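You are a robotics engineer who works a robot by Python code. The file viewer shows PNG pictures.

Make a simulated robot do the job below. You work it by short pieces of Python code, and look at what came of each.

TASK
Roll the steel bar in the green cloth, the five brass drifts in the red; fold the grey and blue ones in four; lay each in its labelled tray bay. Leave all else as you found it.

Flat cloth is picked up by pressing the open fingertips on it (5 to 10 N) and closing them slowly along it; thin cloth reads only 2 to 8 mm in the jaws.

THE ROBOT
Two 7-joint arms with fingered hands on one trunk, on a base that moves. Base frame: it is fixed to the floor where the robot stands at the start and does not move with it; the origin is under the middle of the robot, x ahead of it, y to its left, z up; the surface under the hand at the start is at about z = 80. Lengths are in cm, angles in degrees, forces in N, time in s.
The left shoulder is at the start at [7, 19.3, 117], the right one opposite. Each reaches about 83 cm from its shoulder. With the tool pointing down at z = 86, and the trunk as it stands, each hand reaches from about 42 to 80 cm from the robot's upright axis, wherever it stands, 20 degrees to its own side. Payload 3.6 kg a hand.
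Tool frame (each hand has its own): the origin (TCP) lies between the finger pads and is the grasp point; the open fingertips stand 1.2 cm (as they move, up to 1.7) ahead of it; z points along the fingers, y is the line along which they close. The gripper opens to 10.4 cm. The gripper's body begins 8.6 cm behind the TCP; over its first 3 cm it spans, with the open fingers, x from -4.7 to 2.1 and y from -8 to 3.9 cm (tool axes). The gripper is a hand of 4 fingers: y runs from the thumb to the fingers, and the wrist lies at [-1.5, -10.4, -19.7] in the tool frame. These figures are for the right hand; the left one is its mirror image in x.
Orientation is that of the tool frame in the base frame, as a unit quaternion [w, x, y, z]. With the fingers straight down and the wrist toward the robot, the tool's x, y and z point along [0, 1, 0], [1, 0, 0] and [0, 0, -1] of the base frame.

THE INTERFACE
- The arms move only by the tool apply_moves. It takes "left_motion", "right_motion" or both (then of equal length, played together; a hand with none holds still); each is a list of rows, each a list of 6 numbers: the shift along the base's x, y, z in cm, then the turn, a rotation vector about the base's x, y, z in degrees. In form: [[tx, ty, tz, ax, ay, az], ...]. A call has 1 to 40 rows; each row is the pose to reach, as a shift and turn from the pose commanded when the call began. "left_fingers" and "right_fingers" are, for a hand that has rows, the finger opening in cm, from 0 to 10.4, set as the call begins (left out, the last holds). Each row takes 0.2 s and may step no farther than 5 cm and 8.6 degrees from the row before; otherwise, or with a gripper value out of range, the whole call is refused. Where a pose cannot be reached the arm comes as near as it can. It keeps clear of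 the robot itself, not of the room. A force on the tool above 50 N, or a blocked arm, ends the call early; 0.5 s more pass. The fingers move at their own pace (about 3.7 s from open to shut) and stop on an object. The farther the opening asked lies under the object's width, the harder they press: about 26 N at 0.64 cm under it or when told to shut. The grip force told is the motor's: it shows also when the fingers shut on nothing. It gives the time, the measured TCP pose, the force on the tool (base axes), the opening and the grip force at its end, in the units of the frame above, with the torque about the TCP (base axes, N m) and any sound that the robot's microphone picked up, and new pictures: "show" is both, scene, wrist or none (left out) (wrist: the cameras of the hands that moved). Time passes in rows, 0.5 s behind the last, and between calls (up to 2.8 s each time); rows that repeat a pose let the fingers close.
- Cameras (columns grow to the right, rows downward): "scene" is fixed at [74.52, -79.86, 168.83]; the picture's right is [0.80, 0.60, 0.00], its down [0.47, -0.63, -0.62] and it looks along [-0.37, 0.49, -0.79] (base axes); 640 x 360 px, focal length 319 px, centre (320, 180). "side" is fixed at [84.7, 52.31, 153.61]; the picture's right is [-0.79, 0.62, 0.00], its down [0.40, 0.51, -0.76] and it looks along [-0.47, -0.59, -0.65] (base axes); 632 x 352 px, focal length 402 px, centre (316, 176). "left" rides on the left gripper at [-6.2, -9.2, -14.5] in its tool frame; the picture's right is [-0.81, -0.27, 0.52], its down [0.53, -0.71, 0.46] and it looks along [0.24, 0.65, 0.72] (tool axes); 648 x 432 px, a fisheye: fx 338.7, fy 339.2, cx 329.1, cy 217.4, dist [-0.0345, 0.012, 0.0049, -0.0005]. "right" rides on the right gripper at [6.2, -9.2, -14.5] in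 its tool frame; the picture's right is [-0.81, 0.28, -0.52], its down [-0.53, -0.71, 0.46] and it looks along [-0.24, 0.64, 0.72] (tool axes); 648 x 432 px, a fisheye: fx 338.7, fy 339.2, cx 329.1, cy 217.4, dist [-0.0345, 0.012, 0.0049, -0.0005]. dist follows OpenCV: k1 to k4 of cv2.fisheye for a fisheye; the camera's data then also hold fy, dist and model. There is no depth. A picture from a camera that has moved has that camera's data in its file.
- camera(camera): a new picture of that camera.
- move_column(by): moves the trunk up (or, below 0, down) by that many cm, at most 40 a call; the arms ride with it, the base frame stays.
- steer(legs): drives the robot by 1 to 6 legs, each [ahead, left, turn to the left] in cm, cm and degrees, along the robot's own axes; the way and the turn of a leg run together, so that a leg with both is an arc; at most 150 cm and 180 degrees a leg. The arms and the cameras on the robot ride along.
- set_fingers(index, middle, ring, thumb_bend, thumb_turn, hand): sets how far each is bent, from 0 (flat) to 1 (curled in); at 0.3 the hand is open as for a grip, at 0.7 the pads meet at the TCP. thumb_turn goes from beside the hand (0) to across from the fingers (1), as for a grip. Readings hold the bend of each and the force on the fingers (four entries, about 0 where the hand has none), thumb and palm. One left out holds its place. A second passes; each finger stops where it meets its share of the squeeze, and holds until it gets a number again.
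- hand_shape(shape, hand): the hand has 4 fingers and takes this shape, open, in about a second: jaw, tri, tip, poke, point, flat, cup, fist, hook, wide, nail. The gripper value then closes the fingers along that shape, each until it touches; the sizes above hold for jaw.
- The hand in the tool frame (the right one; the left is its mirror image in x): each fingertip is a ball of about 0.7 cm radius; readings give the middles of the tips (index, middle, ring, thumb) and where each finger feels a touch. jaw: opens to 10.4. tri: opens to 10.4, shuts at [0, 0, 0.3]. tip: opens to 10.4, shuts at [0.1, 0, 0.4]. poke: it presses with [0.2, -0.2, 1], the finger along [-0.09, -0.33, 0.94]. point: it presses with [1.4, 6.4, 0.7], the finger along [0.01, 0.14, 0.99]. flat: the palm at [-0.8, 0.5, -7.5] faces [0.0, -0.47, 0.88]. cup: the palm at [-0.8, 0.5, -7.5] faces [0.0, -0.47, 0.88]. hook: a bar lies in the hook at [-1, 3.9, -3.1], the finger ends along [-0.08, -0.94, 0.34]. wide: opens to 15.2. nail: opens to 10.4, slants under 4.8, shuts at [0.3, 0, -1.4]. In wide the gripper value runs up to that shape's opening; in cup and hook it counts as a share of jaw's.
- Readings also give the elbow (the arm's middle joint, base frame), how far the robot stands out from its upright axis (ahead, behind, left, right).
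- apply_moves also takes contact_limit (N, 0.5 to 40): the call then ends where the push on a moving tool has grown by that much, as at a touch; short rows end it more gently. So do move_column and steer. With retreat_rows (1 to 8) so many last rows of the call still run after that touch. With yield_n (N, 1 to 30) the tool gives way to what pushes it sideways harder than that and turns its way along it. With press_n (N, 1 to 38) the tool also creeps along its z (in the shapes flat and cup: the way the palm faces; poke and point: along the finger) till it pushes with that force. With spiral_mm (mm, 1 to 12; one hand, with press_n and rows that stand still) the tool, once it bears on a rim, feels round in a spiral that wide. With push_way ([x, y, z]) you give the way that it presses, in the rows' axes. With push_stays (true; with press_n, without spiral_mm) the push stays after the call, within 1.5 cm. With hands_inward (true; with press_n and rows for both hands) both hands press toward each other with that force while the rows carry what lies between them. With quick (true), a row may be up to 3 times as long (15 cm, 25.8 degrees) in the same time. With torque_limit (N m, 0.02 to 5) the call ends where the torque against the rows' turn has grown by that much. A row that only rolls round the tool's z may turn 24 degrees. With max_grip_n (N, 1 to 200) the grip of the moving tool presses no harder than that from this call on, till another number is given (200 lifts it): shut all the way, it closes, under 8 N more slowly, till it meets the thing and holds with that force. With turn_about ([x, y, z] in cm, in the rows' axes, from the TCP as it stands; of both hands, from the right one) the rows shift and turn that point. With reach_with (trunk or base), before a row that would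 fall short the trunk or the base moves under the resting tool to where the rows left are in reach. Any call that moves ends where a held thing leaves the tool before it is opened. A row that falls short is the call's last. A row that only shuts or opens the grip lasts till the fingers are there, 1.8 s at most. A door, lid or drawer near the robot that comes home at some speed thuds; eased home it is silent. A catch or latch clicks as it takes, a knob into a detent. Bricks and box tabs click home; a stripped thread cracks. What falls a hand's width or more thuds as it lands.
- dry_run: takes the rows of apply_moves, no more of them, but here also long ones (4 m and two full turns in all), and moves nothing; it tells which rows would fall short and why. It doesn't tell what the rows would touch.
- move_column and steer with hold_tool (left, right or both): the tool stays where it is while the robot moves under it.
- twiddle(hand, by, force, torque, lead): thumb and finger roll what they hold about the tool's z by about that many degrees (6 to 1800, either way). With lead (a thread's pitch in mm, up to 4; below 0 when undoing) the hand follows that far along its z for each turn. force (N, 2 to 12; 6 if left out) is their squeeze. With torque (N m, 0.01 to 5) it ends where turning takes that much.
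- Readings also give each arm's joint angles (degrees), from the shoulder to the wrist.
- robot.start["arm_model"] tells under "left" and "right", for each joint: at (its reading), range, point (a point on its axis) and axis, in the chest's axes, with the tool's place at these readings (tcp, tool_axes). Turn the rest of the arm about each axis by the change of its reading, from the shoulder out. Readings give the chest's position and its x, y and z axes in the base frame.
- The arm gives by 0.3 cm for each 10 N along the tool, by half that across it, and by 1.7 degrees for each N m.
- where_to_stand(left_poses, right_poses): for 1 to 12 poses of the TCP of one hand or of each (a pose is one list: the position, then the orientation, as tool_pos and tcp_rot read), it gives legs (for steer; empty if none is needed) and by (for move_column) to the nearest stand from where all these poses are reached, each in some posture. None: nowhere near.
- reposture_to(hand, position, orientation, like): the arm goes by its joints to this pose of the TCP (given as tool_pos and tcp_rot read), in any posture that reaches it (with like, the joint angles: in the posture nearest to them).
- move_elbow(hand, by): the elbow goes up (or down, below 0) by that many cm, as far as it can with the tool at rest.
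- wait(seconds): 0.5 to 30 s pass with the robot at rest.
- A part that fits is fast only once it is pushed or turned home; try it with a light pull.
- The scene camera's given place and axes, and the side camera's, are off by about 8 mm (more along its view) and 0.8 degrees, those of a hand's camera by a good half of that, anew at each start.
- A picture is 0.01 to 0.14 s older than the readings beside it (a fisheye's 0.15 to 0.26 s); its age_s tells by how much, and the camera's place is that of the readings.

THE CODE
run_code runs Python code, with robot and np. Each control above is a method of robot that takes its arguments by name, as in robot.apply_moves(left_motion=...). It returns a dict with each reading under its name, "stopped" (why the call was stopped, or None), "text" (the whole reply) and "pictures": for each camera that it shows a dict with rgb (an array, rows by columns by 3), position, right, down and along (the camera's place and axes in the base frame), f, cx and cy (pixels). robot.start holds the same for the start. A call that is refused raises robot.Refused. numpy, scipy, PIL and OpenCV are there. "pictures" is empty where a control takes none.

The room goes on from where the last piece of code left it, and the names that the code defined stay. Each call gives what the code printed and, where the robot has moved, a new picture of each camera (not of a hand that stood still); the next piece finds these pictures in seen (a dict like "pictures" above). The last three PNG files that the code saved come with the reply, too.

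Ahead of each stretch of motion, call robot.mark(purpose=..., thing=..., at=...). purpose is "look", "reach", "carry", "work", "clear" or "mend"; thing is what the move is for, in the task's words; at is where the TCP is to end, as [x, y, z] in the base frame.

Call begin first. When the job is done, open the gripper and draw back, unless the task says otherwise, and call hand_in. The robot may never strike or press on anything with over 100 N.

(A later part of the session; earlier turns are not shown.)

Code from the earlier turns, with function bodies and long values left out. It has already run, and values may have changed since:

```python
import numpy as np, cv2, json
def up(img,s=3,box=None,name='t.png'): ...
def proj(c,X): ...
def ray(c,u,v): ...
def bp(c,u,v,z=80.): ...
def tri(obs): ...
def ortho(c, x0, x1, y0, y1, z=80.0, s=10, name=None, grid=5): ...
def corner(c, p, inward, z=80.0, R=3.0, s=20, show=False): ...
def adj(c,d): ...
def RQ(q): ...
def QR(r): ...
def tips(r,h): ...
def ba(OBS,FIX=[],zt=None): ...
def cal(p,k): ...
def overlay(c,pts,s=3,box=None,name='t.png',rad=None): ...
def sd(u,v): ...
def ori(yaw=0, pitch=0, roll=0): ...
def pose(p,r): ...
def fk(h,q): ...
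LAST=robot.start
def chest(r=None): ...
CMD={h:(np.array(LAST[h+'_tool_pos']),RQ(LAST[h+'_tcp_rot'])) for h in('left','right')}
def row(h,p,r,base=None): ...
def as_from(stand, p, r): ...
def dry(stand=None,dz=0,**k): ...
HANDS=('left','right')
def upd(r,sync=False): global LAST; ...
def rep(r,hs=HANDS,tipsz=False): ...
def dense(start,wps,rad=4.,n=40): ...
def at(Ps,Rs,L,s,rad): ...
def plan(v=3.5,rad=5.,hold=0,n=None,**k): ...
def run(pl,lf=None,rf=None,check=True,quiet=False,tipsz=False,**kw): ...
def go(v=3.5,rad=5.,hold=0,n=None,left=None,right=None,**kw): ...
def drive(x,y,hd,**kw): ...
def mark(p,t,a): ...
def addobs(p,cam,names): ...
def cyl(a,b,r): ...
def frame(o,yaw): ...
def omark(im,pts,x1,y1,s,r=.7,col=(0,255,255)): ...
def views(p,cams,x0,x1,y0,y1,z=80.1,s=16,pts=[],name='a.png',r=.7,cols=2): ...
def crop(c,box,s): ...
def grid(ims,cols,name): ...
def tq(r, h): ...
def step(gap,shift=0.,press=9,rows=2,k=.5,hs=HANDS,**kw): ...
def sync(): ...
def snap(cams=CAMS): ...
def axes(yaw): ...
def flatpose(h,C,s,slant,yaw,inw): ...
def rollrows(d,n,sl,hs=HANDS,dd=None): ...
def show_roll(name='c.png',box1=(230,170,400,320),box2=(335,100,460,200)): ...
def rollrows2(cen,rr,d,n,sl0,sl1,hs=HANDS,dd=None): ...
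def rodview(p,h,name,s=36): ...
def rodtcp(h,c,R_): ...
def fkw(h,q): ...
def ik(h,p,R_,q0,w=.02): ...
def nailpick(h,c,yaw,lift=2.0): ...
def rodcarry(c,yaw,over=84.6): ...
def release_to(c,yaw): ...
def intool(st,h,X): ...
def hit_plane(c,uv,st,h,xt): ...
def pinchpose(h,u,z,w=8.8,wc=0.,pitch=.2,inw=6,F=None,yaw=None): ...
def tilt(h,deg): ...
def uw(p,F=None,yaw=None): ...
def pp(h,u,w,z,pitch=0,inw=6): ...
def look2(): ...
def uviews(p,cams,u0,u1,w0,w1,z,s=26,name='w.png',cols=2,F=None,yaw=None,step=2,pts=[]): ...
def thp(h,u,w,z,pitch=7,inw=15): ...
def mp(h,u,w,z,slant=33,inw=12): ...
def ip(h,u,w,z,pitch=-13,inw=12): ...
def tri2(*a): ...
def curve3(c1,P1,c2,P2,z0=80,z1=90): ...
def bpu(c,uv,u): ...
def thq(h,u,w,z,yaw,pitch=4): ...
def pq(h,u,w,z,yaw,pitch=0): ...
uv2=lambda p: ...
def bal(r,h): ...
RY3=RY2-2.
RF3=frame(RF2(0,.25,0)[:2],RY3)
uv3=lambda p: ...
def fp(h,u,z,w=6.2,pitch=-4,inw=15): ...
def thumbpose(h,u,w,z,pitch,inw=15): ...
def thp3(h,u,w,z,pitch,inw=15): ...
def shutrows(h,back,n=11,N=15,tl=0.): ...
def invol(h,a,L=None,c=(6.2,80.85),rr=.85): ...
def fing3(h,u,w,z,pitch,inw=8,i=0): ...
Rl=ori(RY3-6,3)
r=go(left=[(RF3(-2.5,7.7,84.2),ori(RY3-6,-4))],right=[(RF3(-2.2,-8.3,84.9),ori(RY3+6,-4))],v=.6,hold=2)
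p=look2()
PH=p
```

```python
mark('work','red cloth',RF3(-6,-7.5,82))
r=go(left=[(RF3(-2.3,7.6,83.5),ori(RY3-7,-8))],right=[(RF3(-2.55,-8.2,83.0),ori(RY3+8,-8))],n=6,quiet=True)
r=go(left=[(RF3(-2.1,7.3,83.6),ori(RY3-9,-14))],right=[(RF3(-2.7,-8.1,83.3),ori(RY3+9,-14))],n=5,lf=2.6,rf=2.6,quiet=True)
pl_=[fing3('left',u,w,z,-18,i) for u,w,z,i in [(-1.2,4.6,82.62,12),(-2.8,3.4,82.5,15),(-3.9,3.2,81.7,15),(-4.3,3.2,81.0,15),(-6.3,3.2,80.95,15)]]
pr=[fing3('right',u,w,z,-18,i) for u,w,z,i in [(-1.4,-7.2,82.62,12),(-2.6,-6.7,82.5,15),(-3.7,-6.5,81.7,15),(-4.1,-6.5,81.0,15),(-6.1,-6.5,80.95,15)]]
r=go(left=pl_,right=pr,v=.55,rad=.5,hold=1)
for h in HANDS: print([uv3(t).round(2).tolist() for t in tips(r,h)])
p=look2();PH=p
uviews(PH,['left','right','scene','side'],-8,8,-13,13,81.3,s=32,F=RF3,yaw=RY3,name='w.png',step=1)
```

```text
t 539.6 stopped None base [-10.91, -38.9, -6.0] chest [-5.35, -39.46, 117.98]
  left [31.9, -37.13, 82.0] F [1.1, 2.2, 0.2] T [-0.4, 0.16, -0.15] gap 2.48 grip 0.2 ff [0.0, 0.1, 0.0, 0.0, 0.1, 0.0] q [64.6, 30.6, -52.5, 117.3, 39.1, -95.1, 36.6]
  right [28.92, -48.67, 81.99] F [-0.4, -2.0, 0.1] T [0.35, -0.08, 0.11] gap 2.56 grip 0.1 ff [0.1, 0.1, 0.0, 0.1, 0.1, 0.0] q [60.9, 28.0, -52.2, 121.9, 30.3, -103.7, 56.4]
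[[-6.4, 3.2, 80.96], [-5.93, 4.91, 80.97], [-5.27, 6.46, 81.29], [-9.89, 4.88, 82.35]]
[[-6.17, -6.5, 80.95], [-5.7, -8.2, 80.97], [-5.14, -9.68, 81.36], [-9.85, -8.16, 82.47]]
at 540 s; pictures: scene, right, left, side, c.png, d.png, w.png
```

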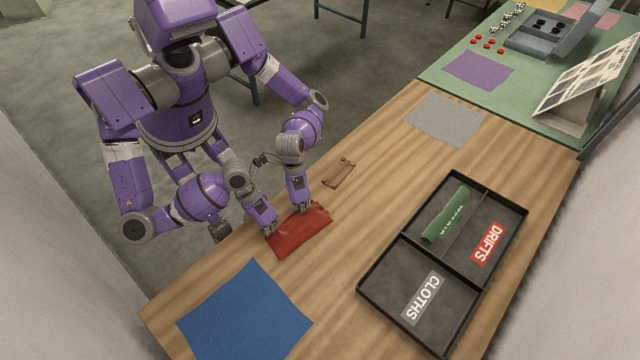

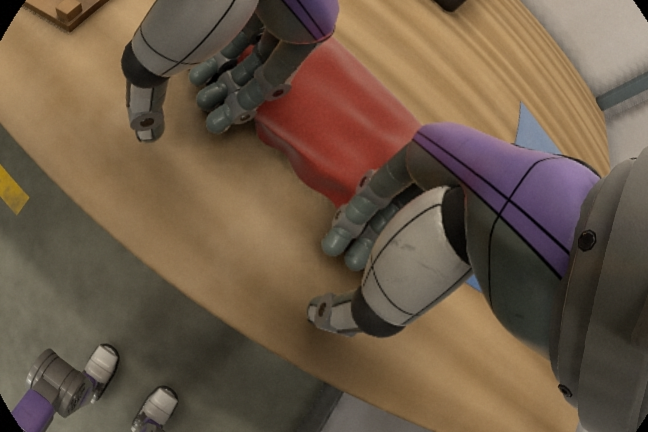

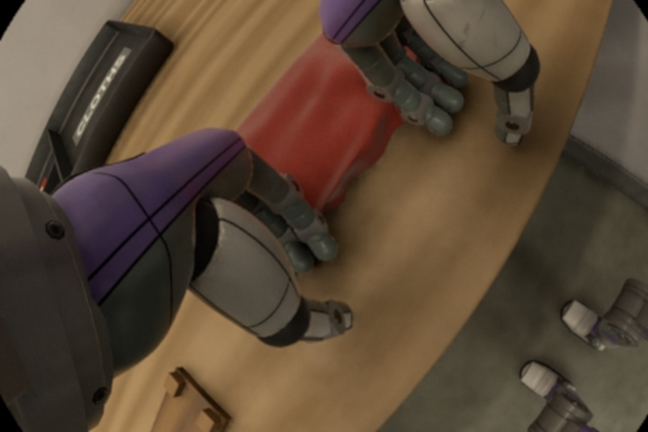

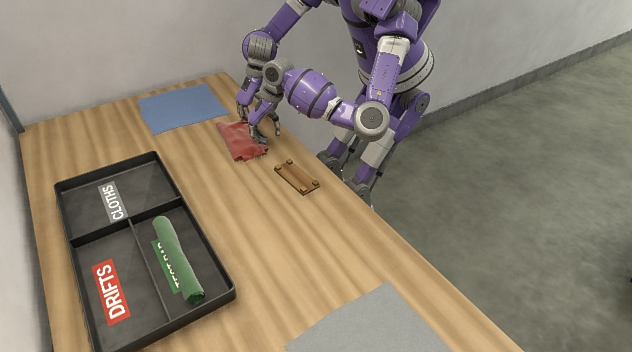

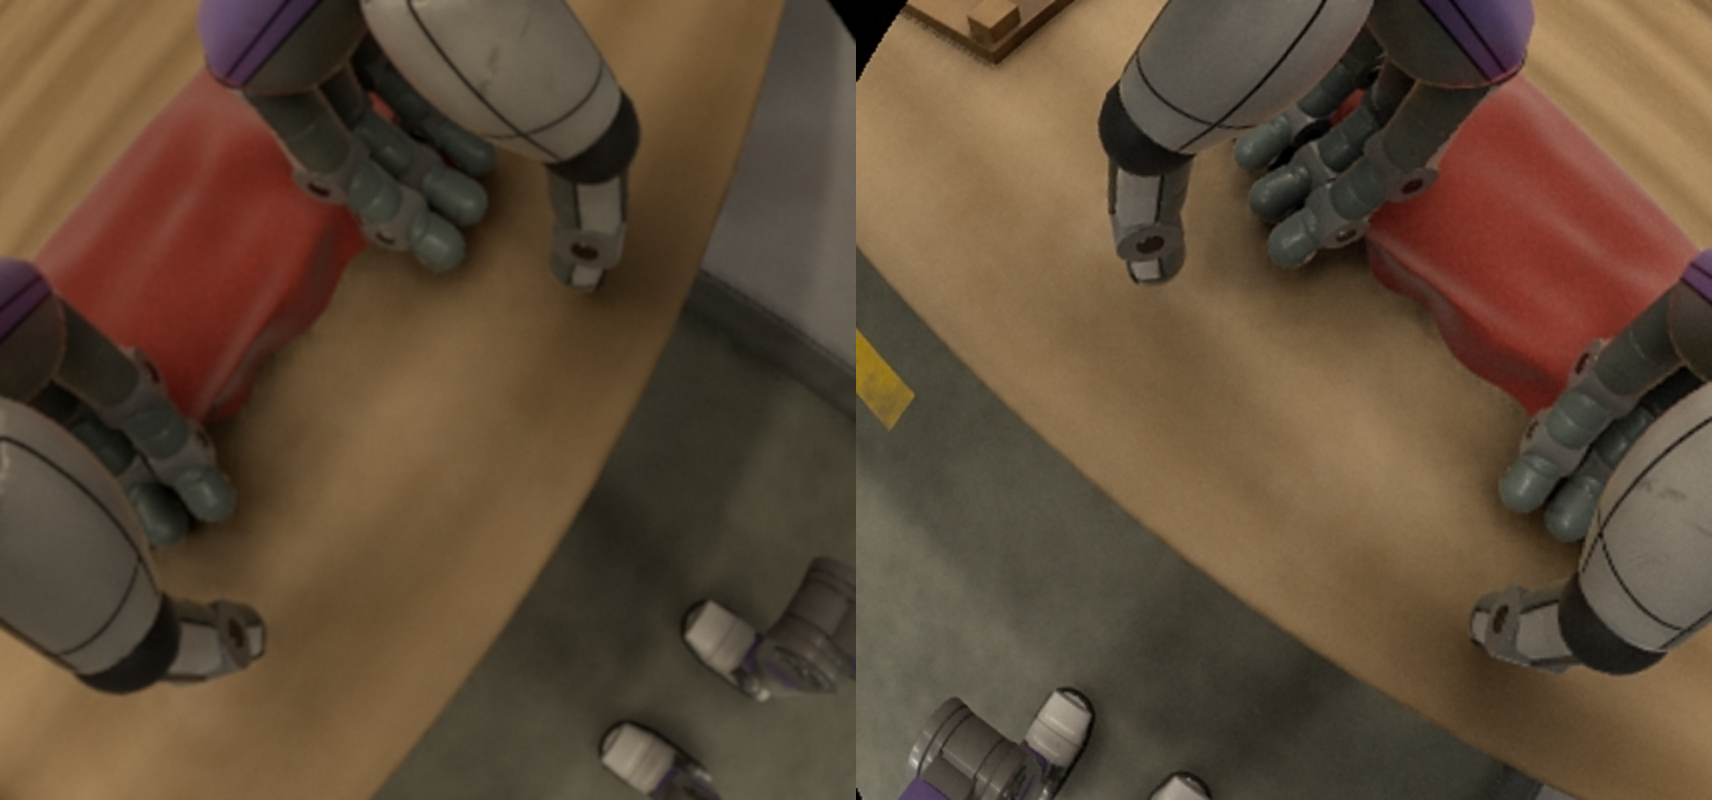

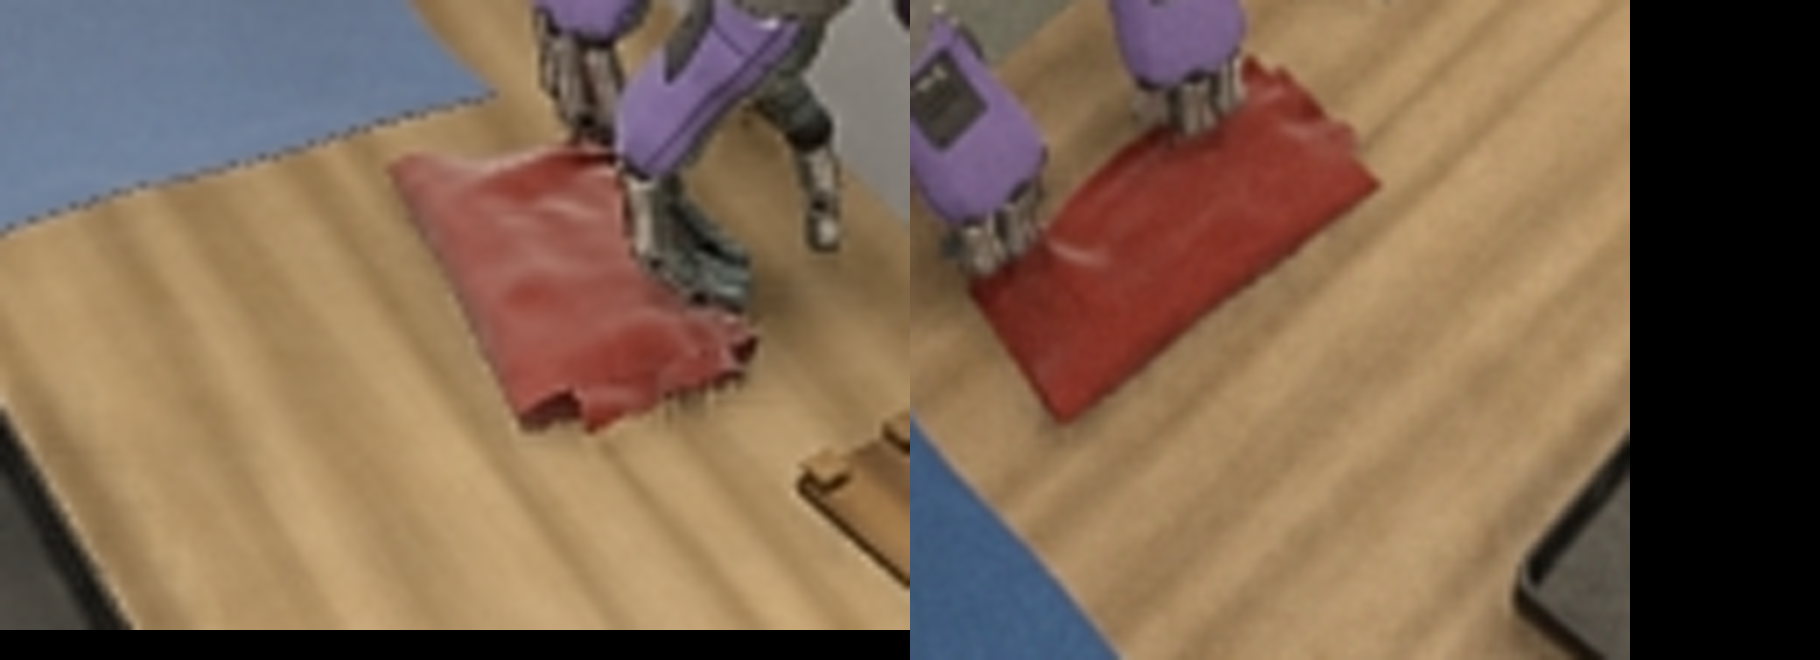

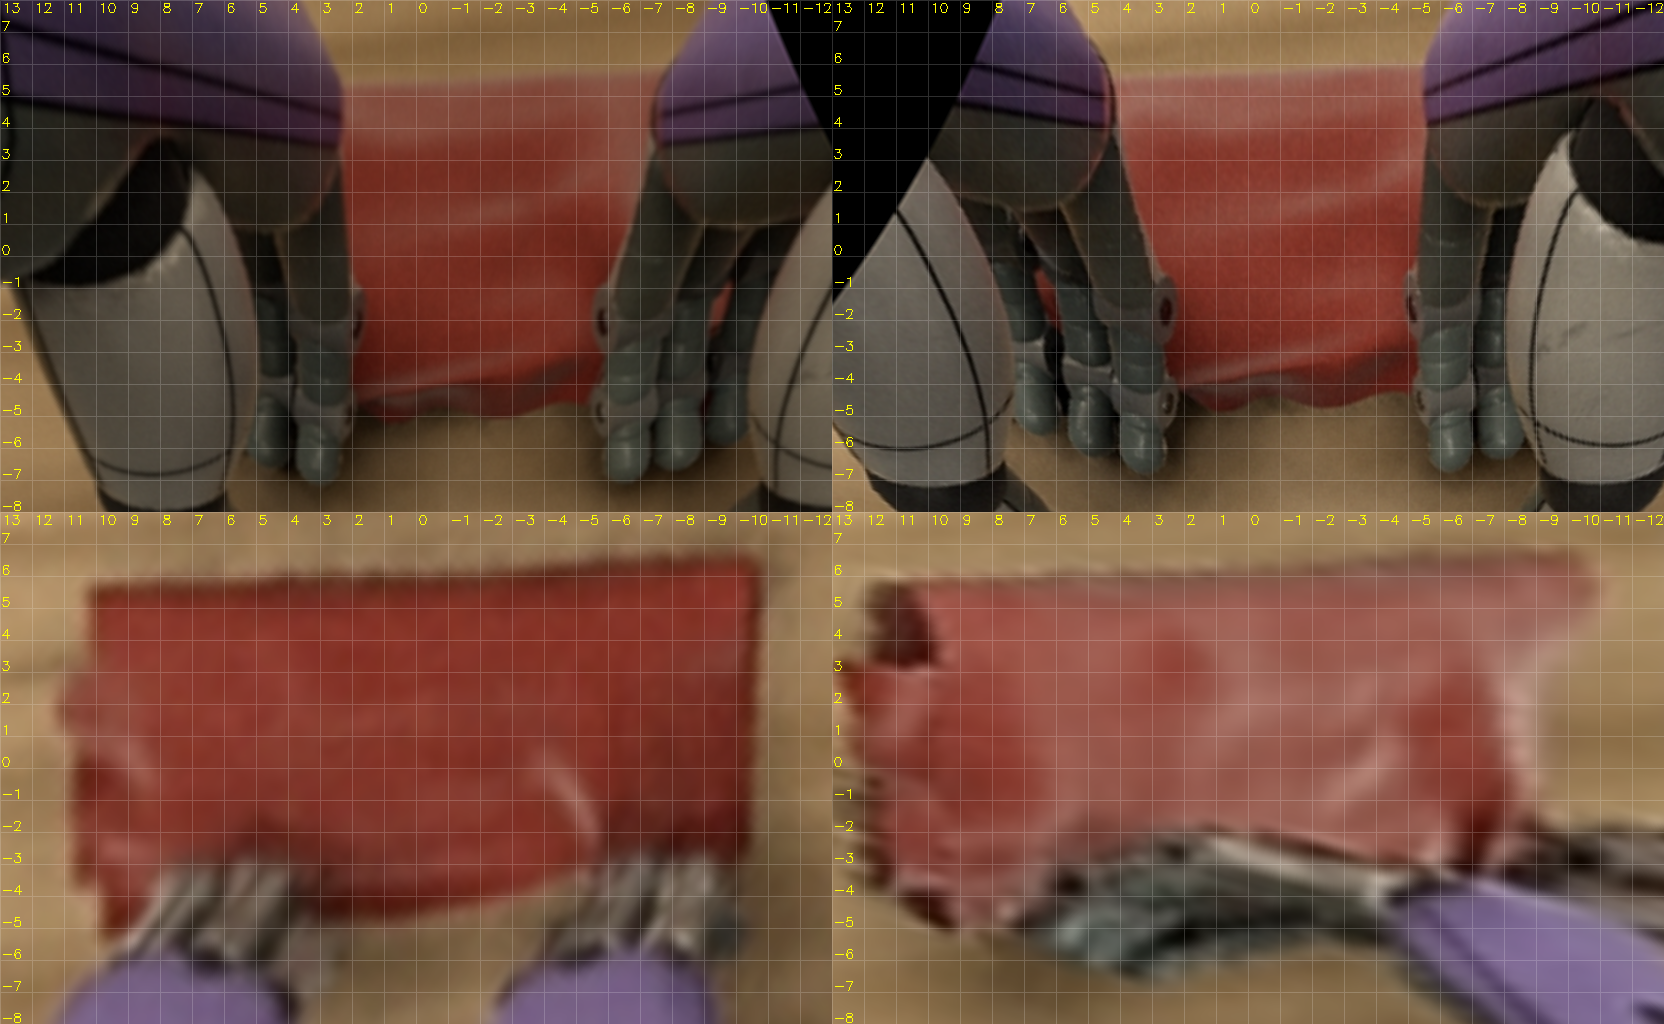

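```python
PY=RY3+2.6
mark('reach','red roll',RF3(1.0,0.45,85.5))
lq=uv3(CMD['left'][0]);rq=uv3(CMD['right'][0])
pl_=[(RF3(lq[0]-.6,lq[1]+2.5,84.5),ori(RY3-12,-14)),(RF3(-5,13,90),ori(RY3-4,-6)),(np.array([42.,-20.,95.]),ori(-8,0))]
pr=[(RF3(rq[0]-.6,rq[1]-.3,84.3),ori(RY3+14,-14)),(RF3(-5,-5,87.3),ori(RY3+9,-6)),(RF3(0.9,0.45,86.0),ori(PY,0))]
r=go(left=pl_,right=pr,v=2.6,rad=2,hold=2,rf=10.4,lf=4.5,tipsz=True)
p=look2();PH=p
uviews(PH,['right','scene','side'],-8,9,-13,13,80.9,s=32,F=RF3,yaw=RY3,name='w.png',step=1)
print(r['right_elbow'] if 'right_elbow' in r else [k for k in r])
```

```text
t 542.5 stopped None base [-10.91, -38.9, -6.0] chest [-5.36, -39.46, 118.02]
  left [42.01, -19.96, 95.03] F [0.5, 0.0, 0.0] T [0.0, 0.06, -0.02] gap 4.18 grip 0.0 ff [0.0, 0.0, 0.1, 0.0, 0.0, 0.0] q [64.4, 55.2, -28.4, 122.9, 47.2, -87.7, 40.5]
    tips [[-0.57, 2.98, 0.38], [1.06, 3.03, 0.44], [2.76, 3.02, 0.06], [0.01, -2.96, 0.29]] world [[44.87, -20.96, 94.64], [45.16, -19.36, 94.58], [45.4, -17.67, 94.95], [39.08, -19.52, 94.75]]
  right [39.36, -43.19, 85.98] F [-0.2, 0.2, 0.1] T [-0.05, -0.02, -0.02] gap 9.79 grip 0.1 ff [0.1, 0.0, 0.0, 0.0, 0.1, 0.0] q [70.8, 13.8, -58.8, 108.4, 10.6, -103.2, 66.2]
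    tips [[0.65, 5.79, 0.32], [-1.14, 5.9, 0.36], [-2.68, 6.04, 0.17], [0.07, -5.99, 0.06]] world [[45.15, -43.85, 85.64], [44.85, -45.62, 85.6], [44.65, -47.15, 85.79], [33.54, -41.78, 85.94]]
[15.9, -66.1, 95.5]
at 543 s; pictures: scene, right, left, side, c.png, d.png, w.png
```

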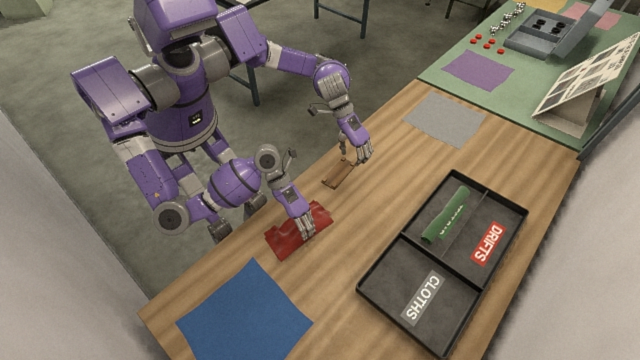

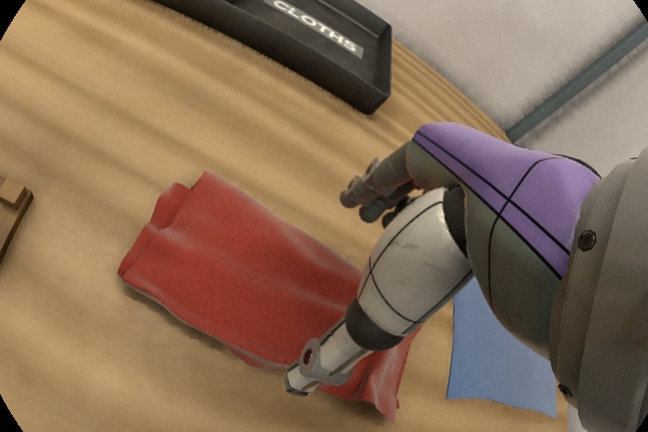

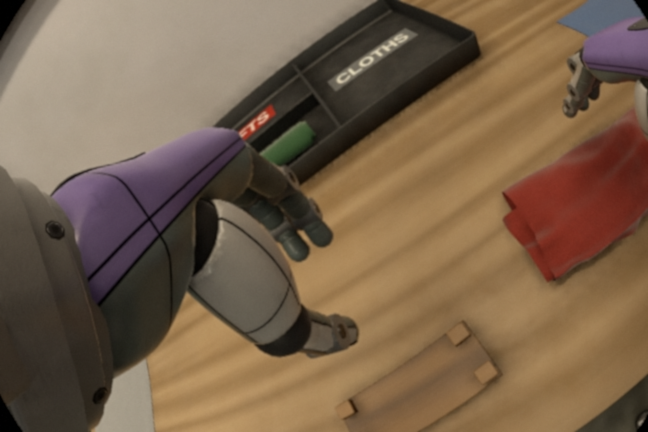

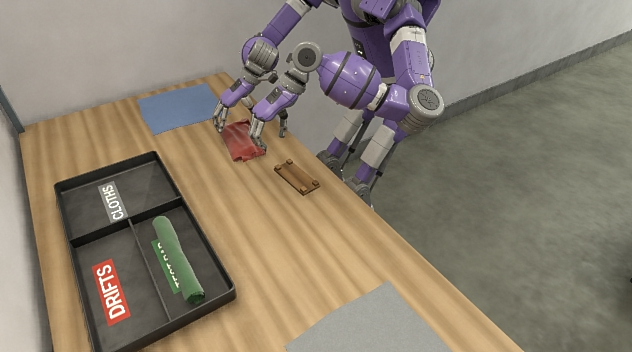

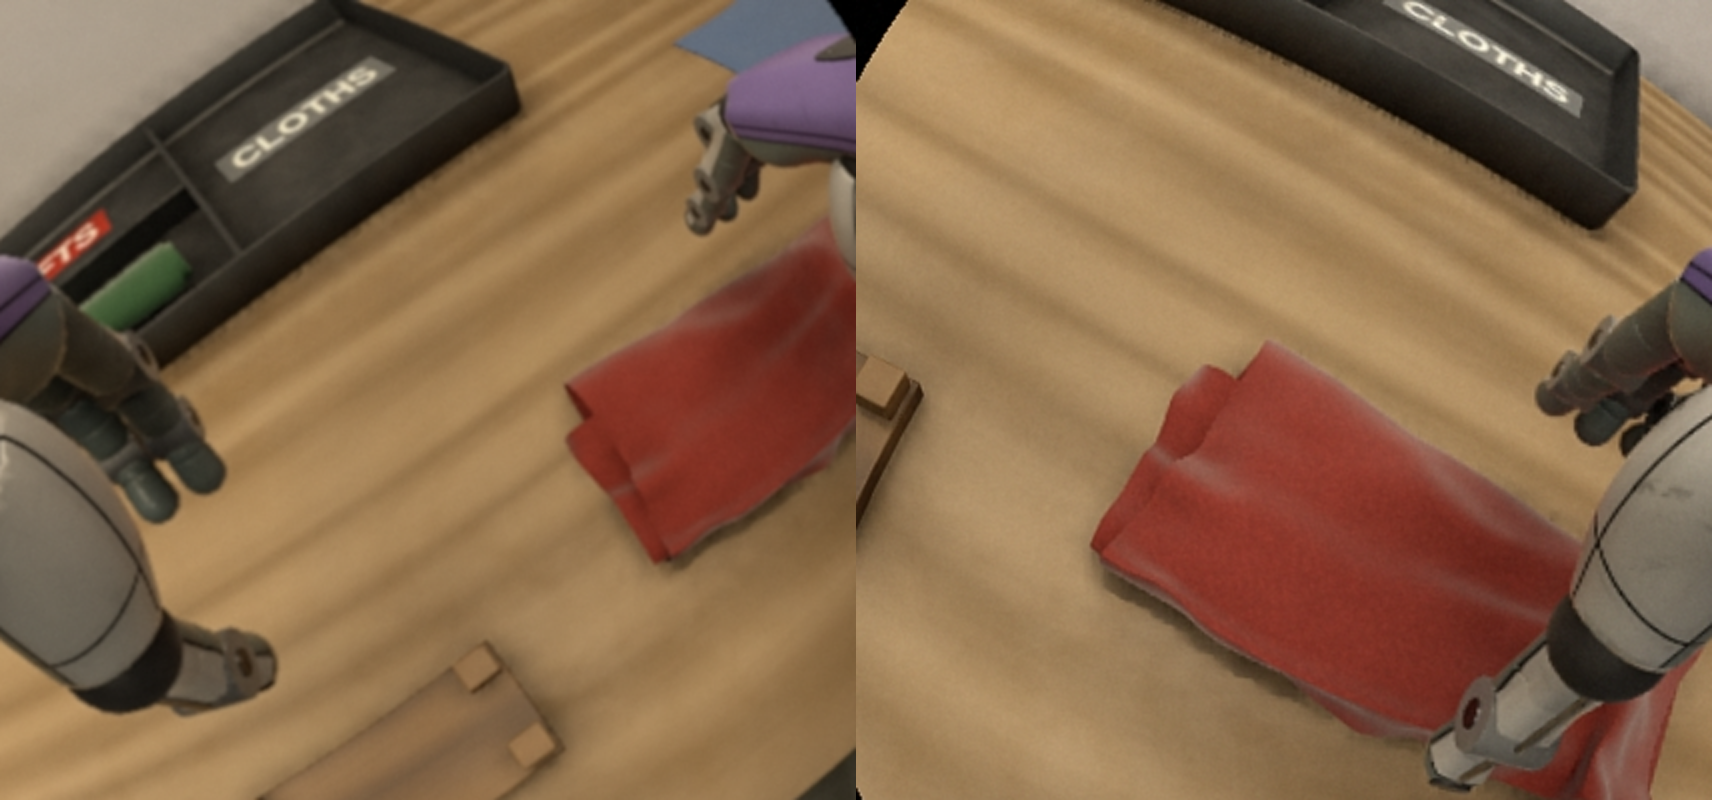

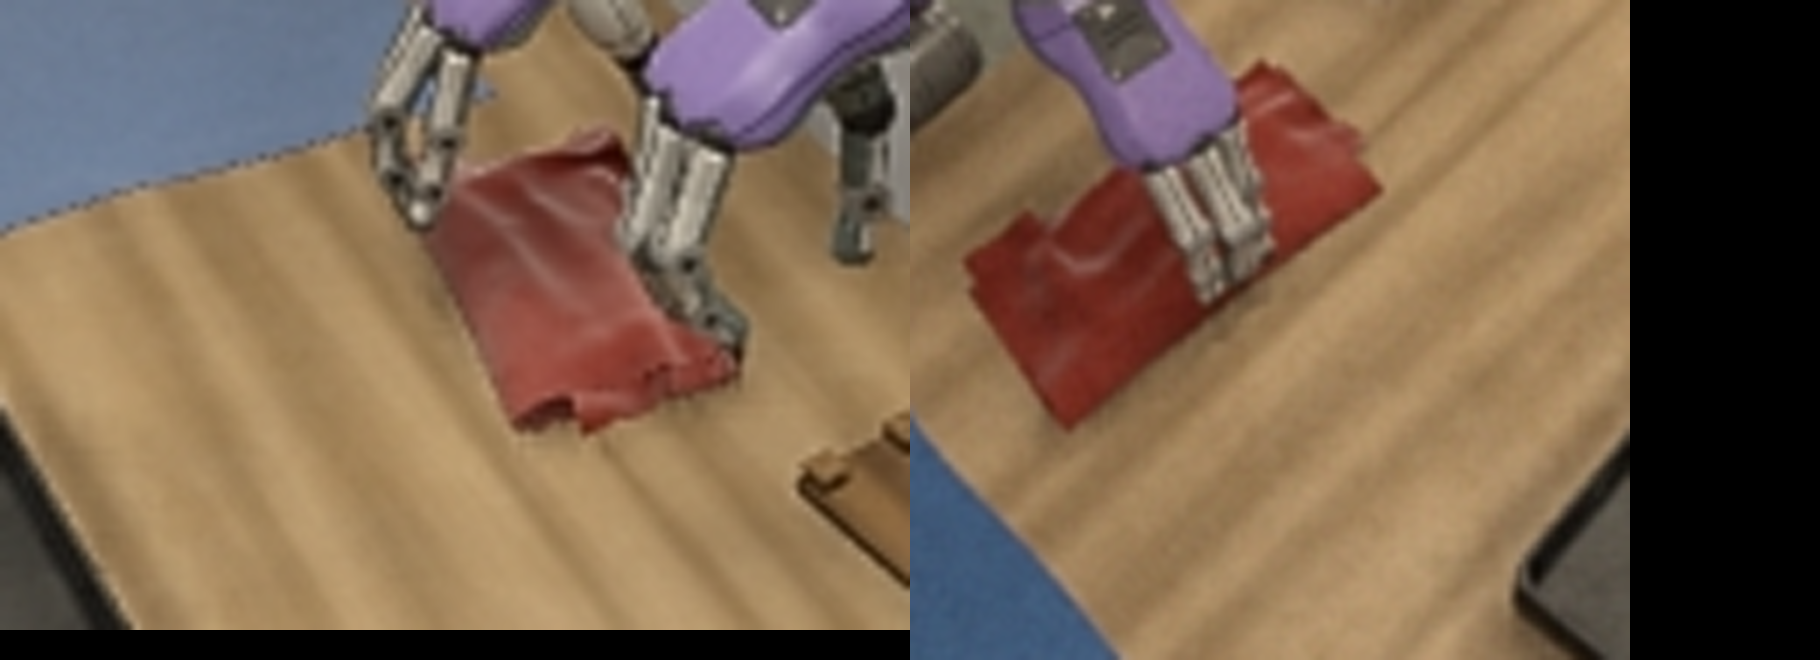

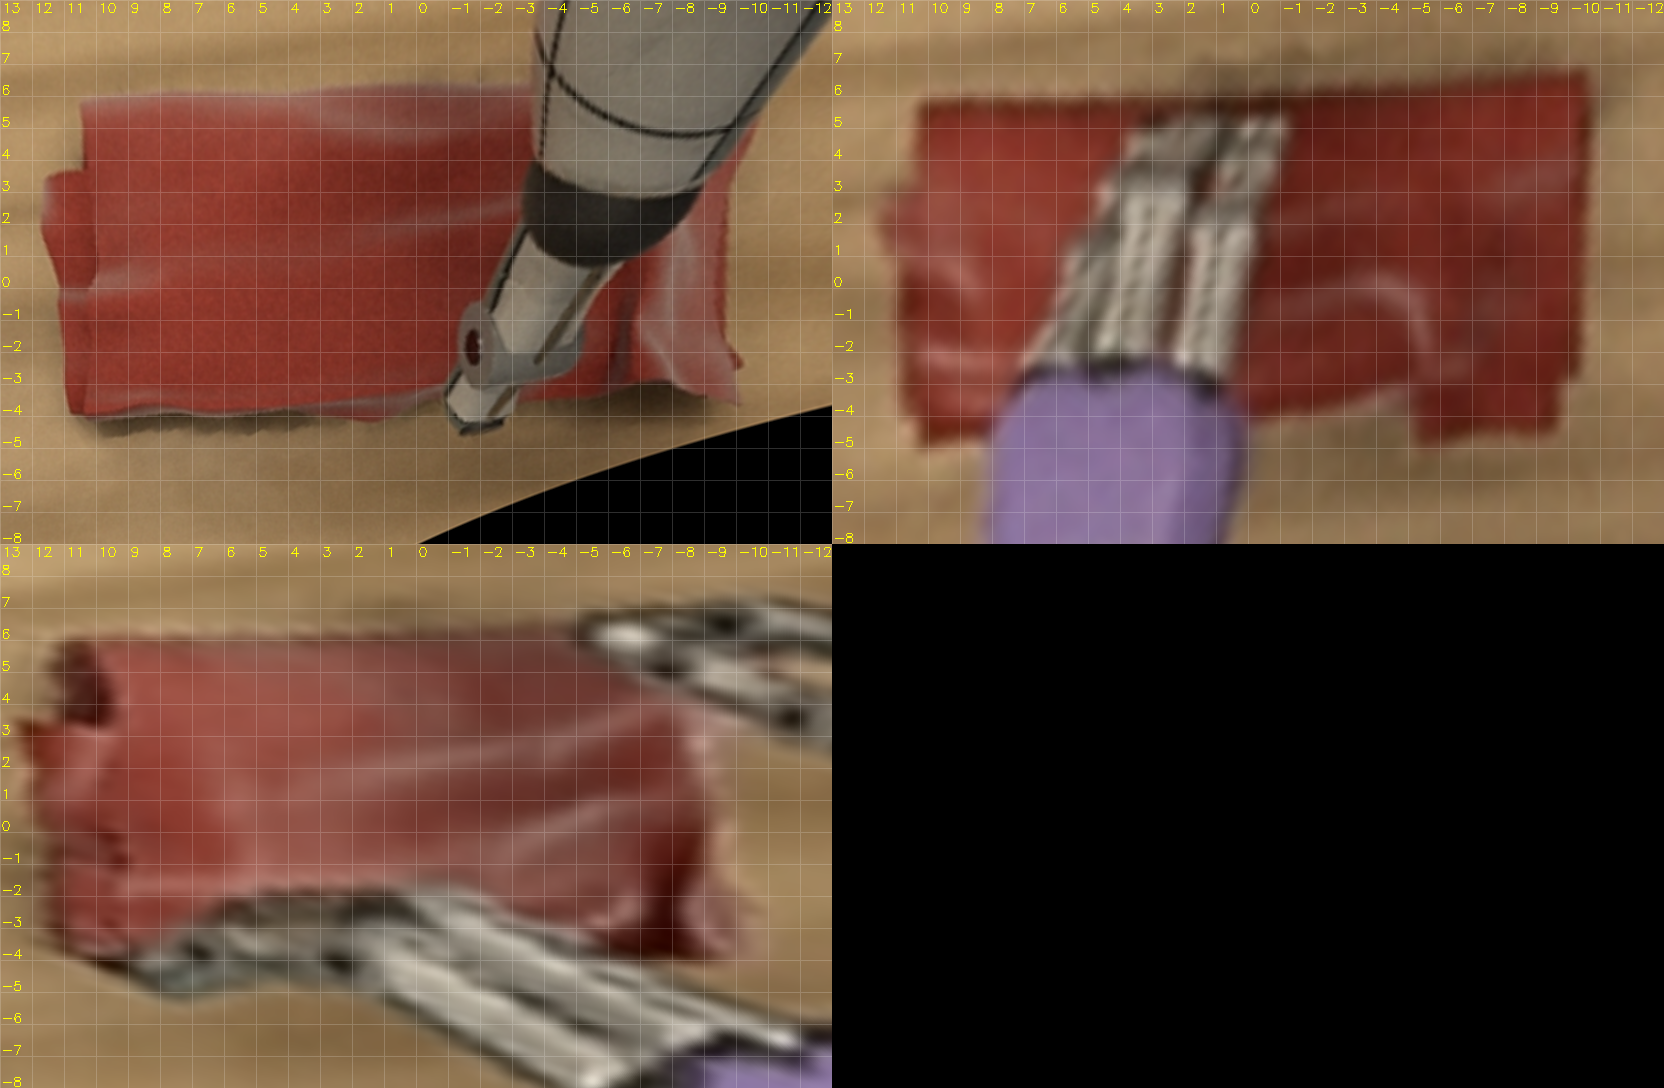

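```python
Rp=ori(PY,0.8)
g=RF3(1.0,0.45,81.27)
mark('reach','red roll',g)
r=go(right=[(RF3(1.05,0.45,83.5),Rp),(g,Rp)],v=.9,hold=1,contact_limit=6,tipsz=True)
print([uv3(t).round(2).tolist() for t in tips(r,'right')])
p=look2();PH=p
```

```text
t 545.0 stopped None base [-10.91, -38.9, -6.0] chest [-5.36, -39.46, 118.02]
  right [39.46, -43.24, 81.25] F [-0.3, 0.1, 0.0] T [-0.02, -0.03, -0.01] gap 9.79 grip 0.1 ff [0.0, 0.0, 0.0, 0.0, 0.1, 0.0] q [67.4, 15.1, -62.1, 104.5, 7.0, -95.8, 68.5]
    tips [[0.65, 5.79, 0.32], [-1.14, 5.9, 0.36], [-2.68, 6.04, 0.17], [0.07, -5.99, 0.06]] world [[45.25, -43.9, 80.98], [44.96, -45.67, 80.94], [44.75, -47.2, 81.13], [33.64, -41.83, 81.14]]
[[6.74, 1.36, 80.98], [6.93, -0.43, 80.94], [7.14, -1.96, 81.13], [-5.0, 0.25, 81.14]]
at 545 s; pictures: scene, right, side, c.png, d.png
```

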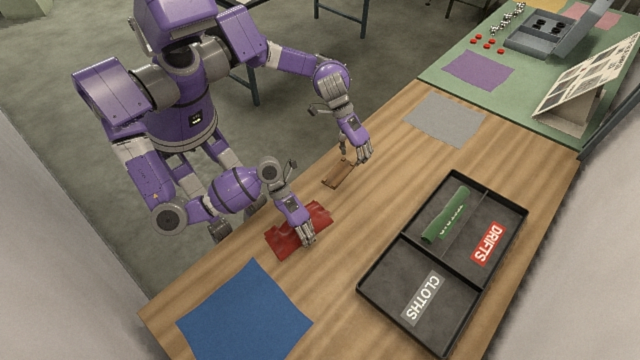

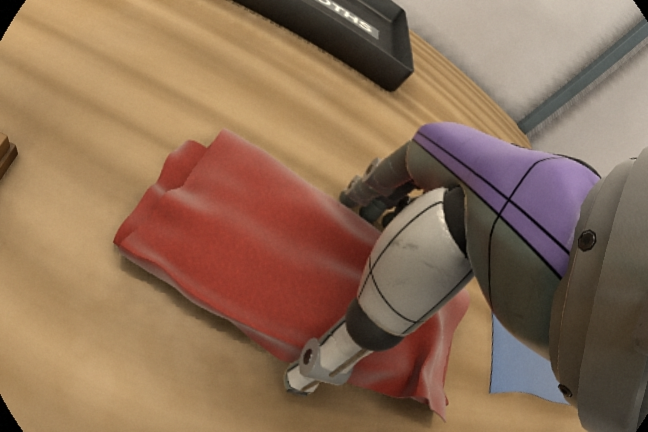

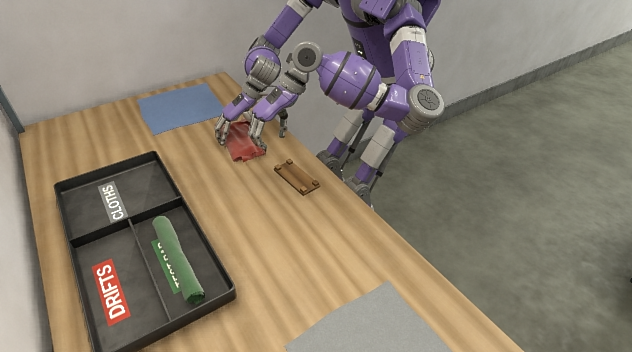

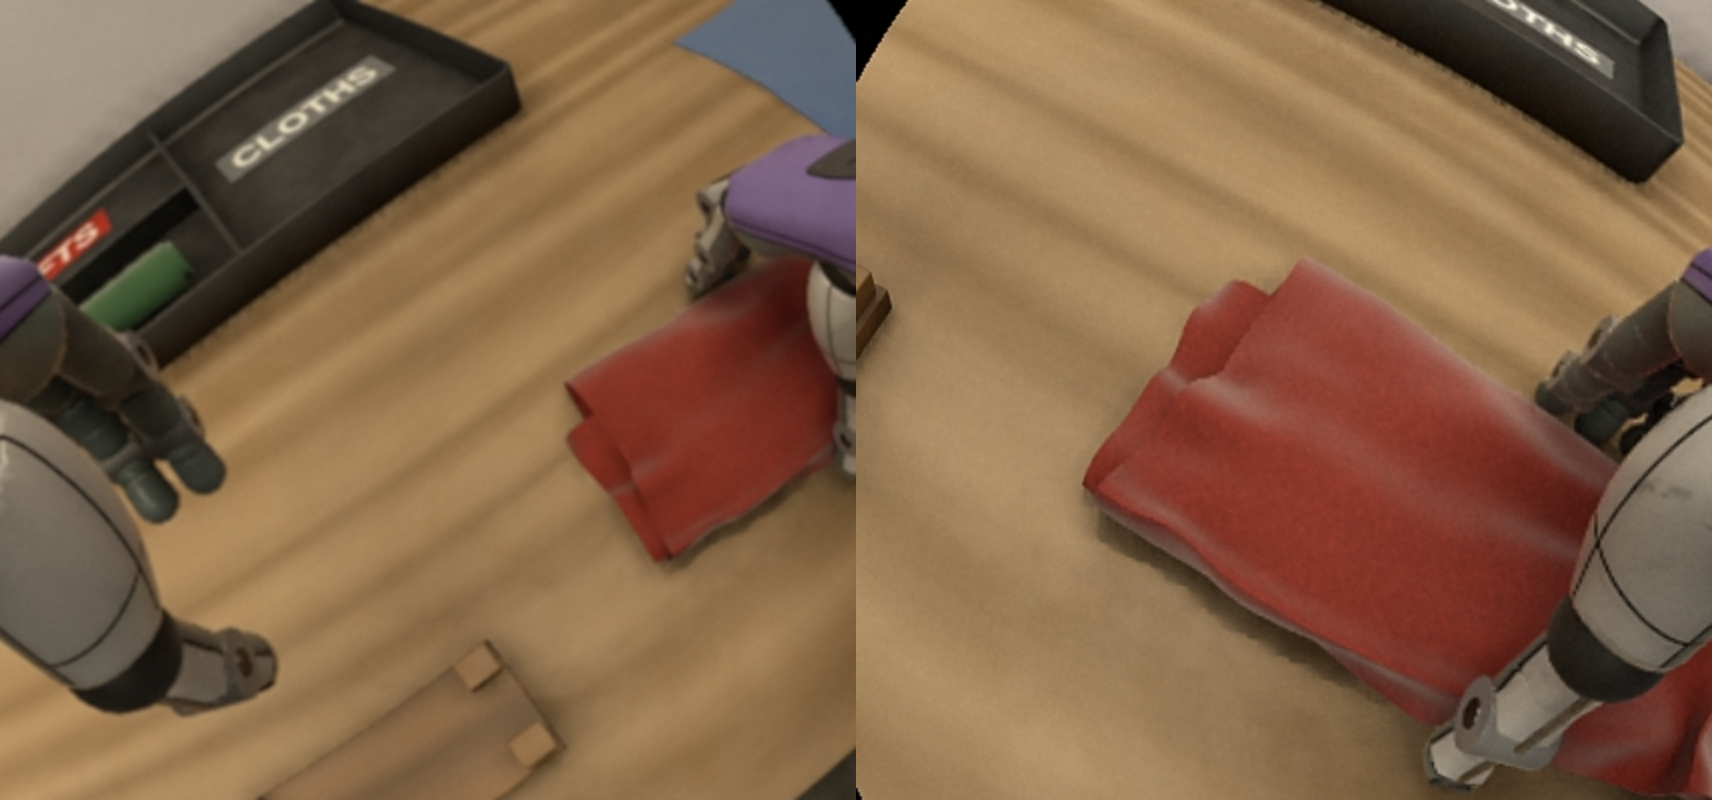

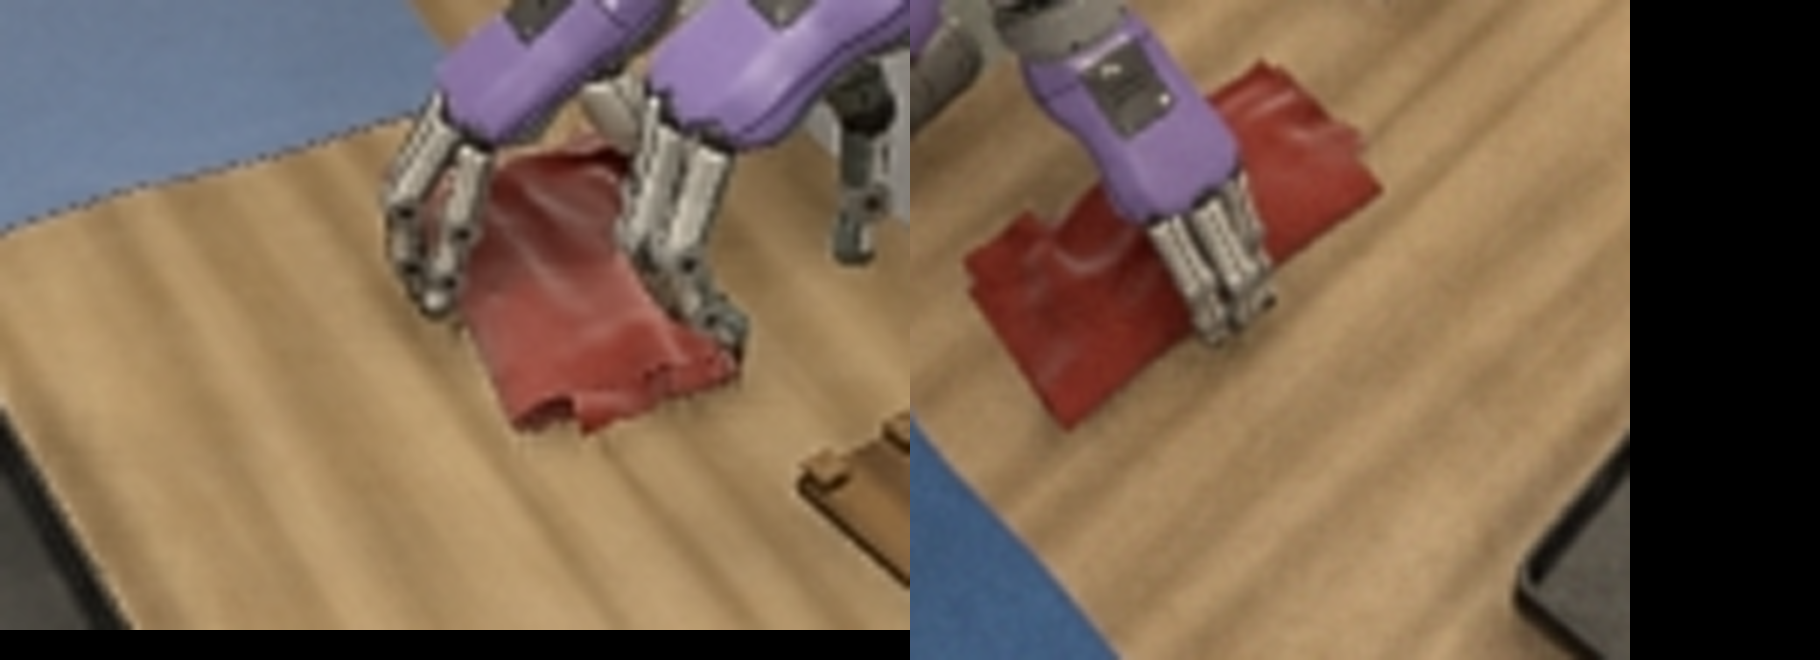

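```python
import inspect
p=snap()
grid([crop(p['right'],(0,0,648,432),1.4),crop(p['left'],(0,0,648,432),1.4)],2,'c.png')
grid([crop(p['side'],(160,90,300,190),6.5),crop(p['scene'],(250,180,385,300),6)],2,'d.png')
grid([crop(p['scene'],(0,0,640,360),1.5),crop(p['side'],(0,0,632,352),1.5)],2,'e.png')
rep(LAST,tipsz=True)
```

```text
t 545.0 stopped None base [-10.91, -38.9, -6.0] chest [-5.36, -39.46, 118.02]
  left [41.98, -19.97, 95.02] F [0.5, -0.1, 0.3] T [0.02, 0.08, -0.02] gap 4.18 grip 0.0 ff [0.0, 0.0, 0.1, 0.1, 0.0, 0.0] q [64.4, 55.2, -28.5, 123.0, 47.1, -87.8, 40.5]
    tips [[-0.57, 2.98, 0.38], [1.06, 3.03, 0.44], [2.76, 3.02, 0.06], [0.01, -2.96, 0.29]] world [[44.84, -20.97, 94.63], [45.13, -19.37, 94.57], [45.37, -17.68, 94.95], [39.05, -19.53, 94.74]]
  right [39.46, -43.24, 81.25] F [-0.3, 0.1, 0.0] T [-0.02, -0.03, -0.01] gap 9.79 grip 0.1 ff [0.0, 0.0, 0.0, 0.0, 0.1, 0.0] q [67.4, 15.1, -62.1, 104.5, 7.0, -95.8, 68.5]
    tips [[0.65, 5.79, 0.32], [-1.14, 5.9, 0.36], [-2.68, 6.04, 0.17], [0.07, -5.99, 0.06]] world [[45.25, -43.9, 80.98], [44.96, -45.67, 80.94], [44.75, -47.2, 81.13], [33.64, -41.83, 81.14]]
at 545 s; pictures: c.png, d.png, e.png
```

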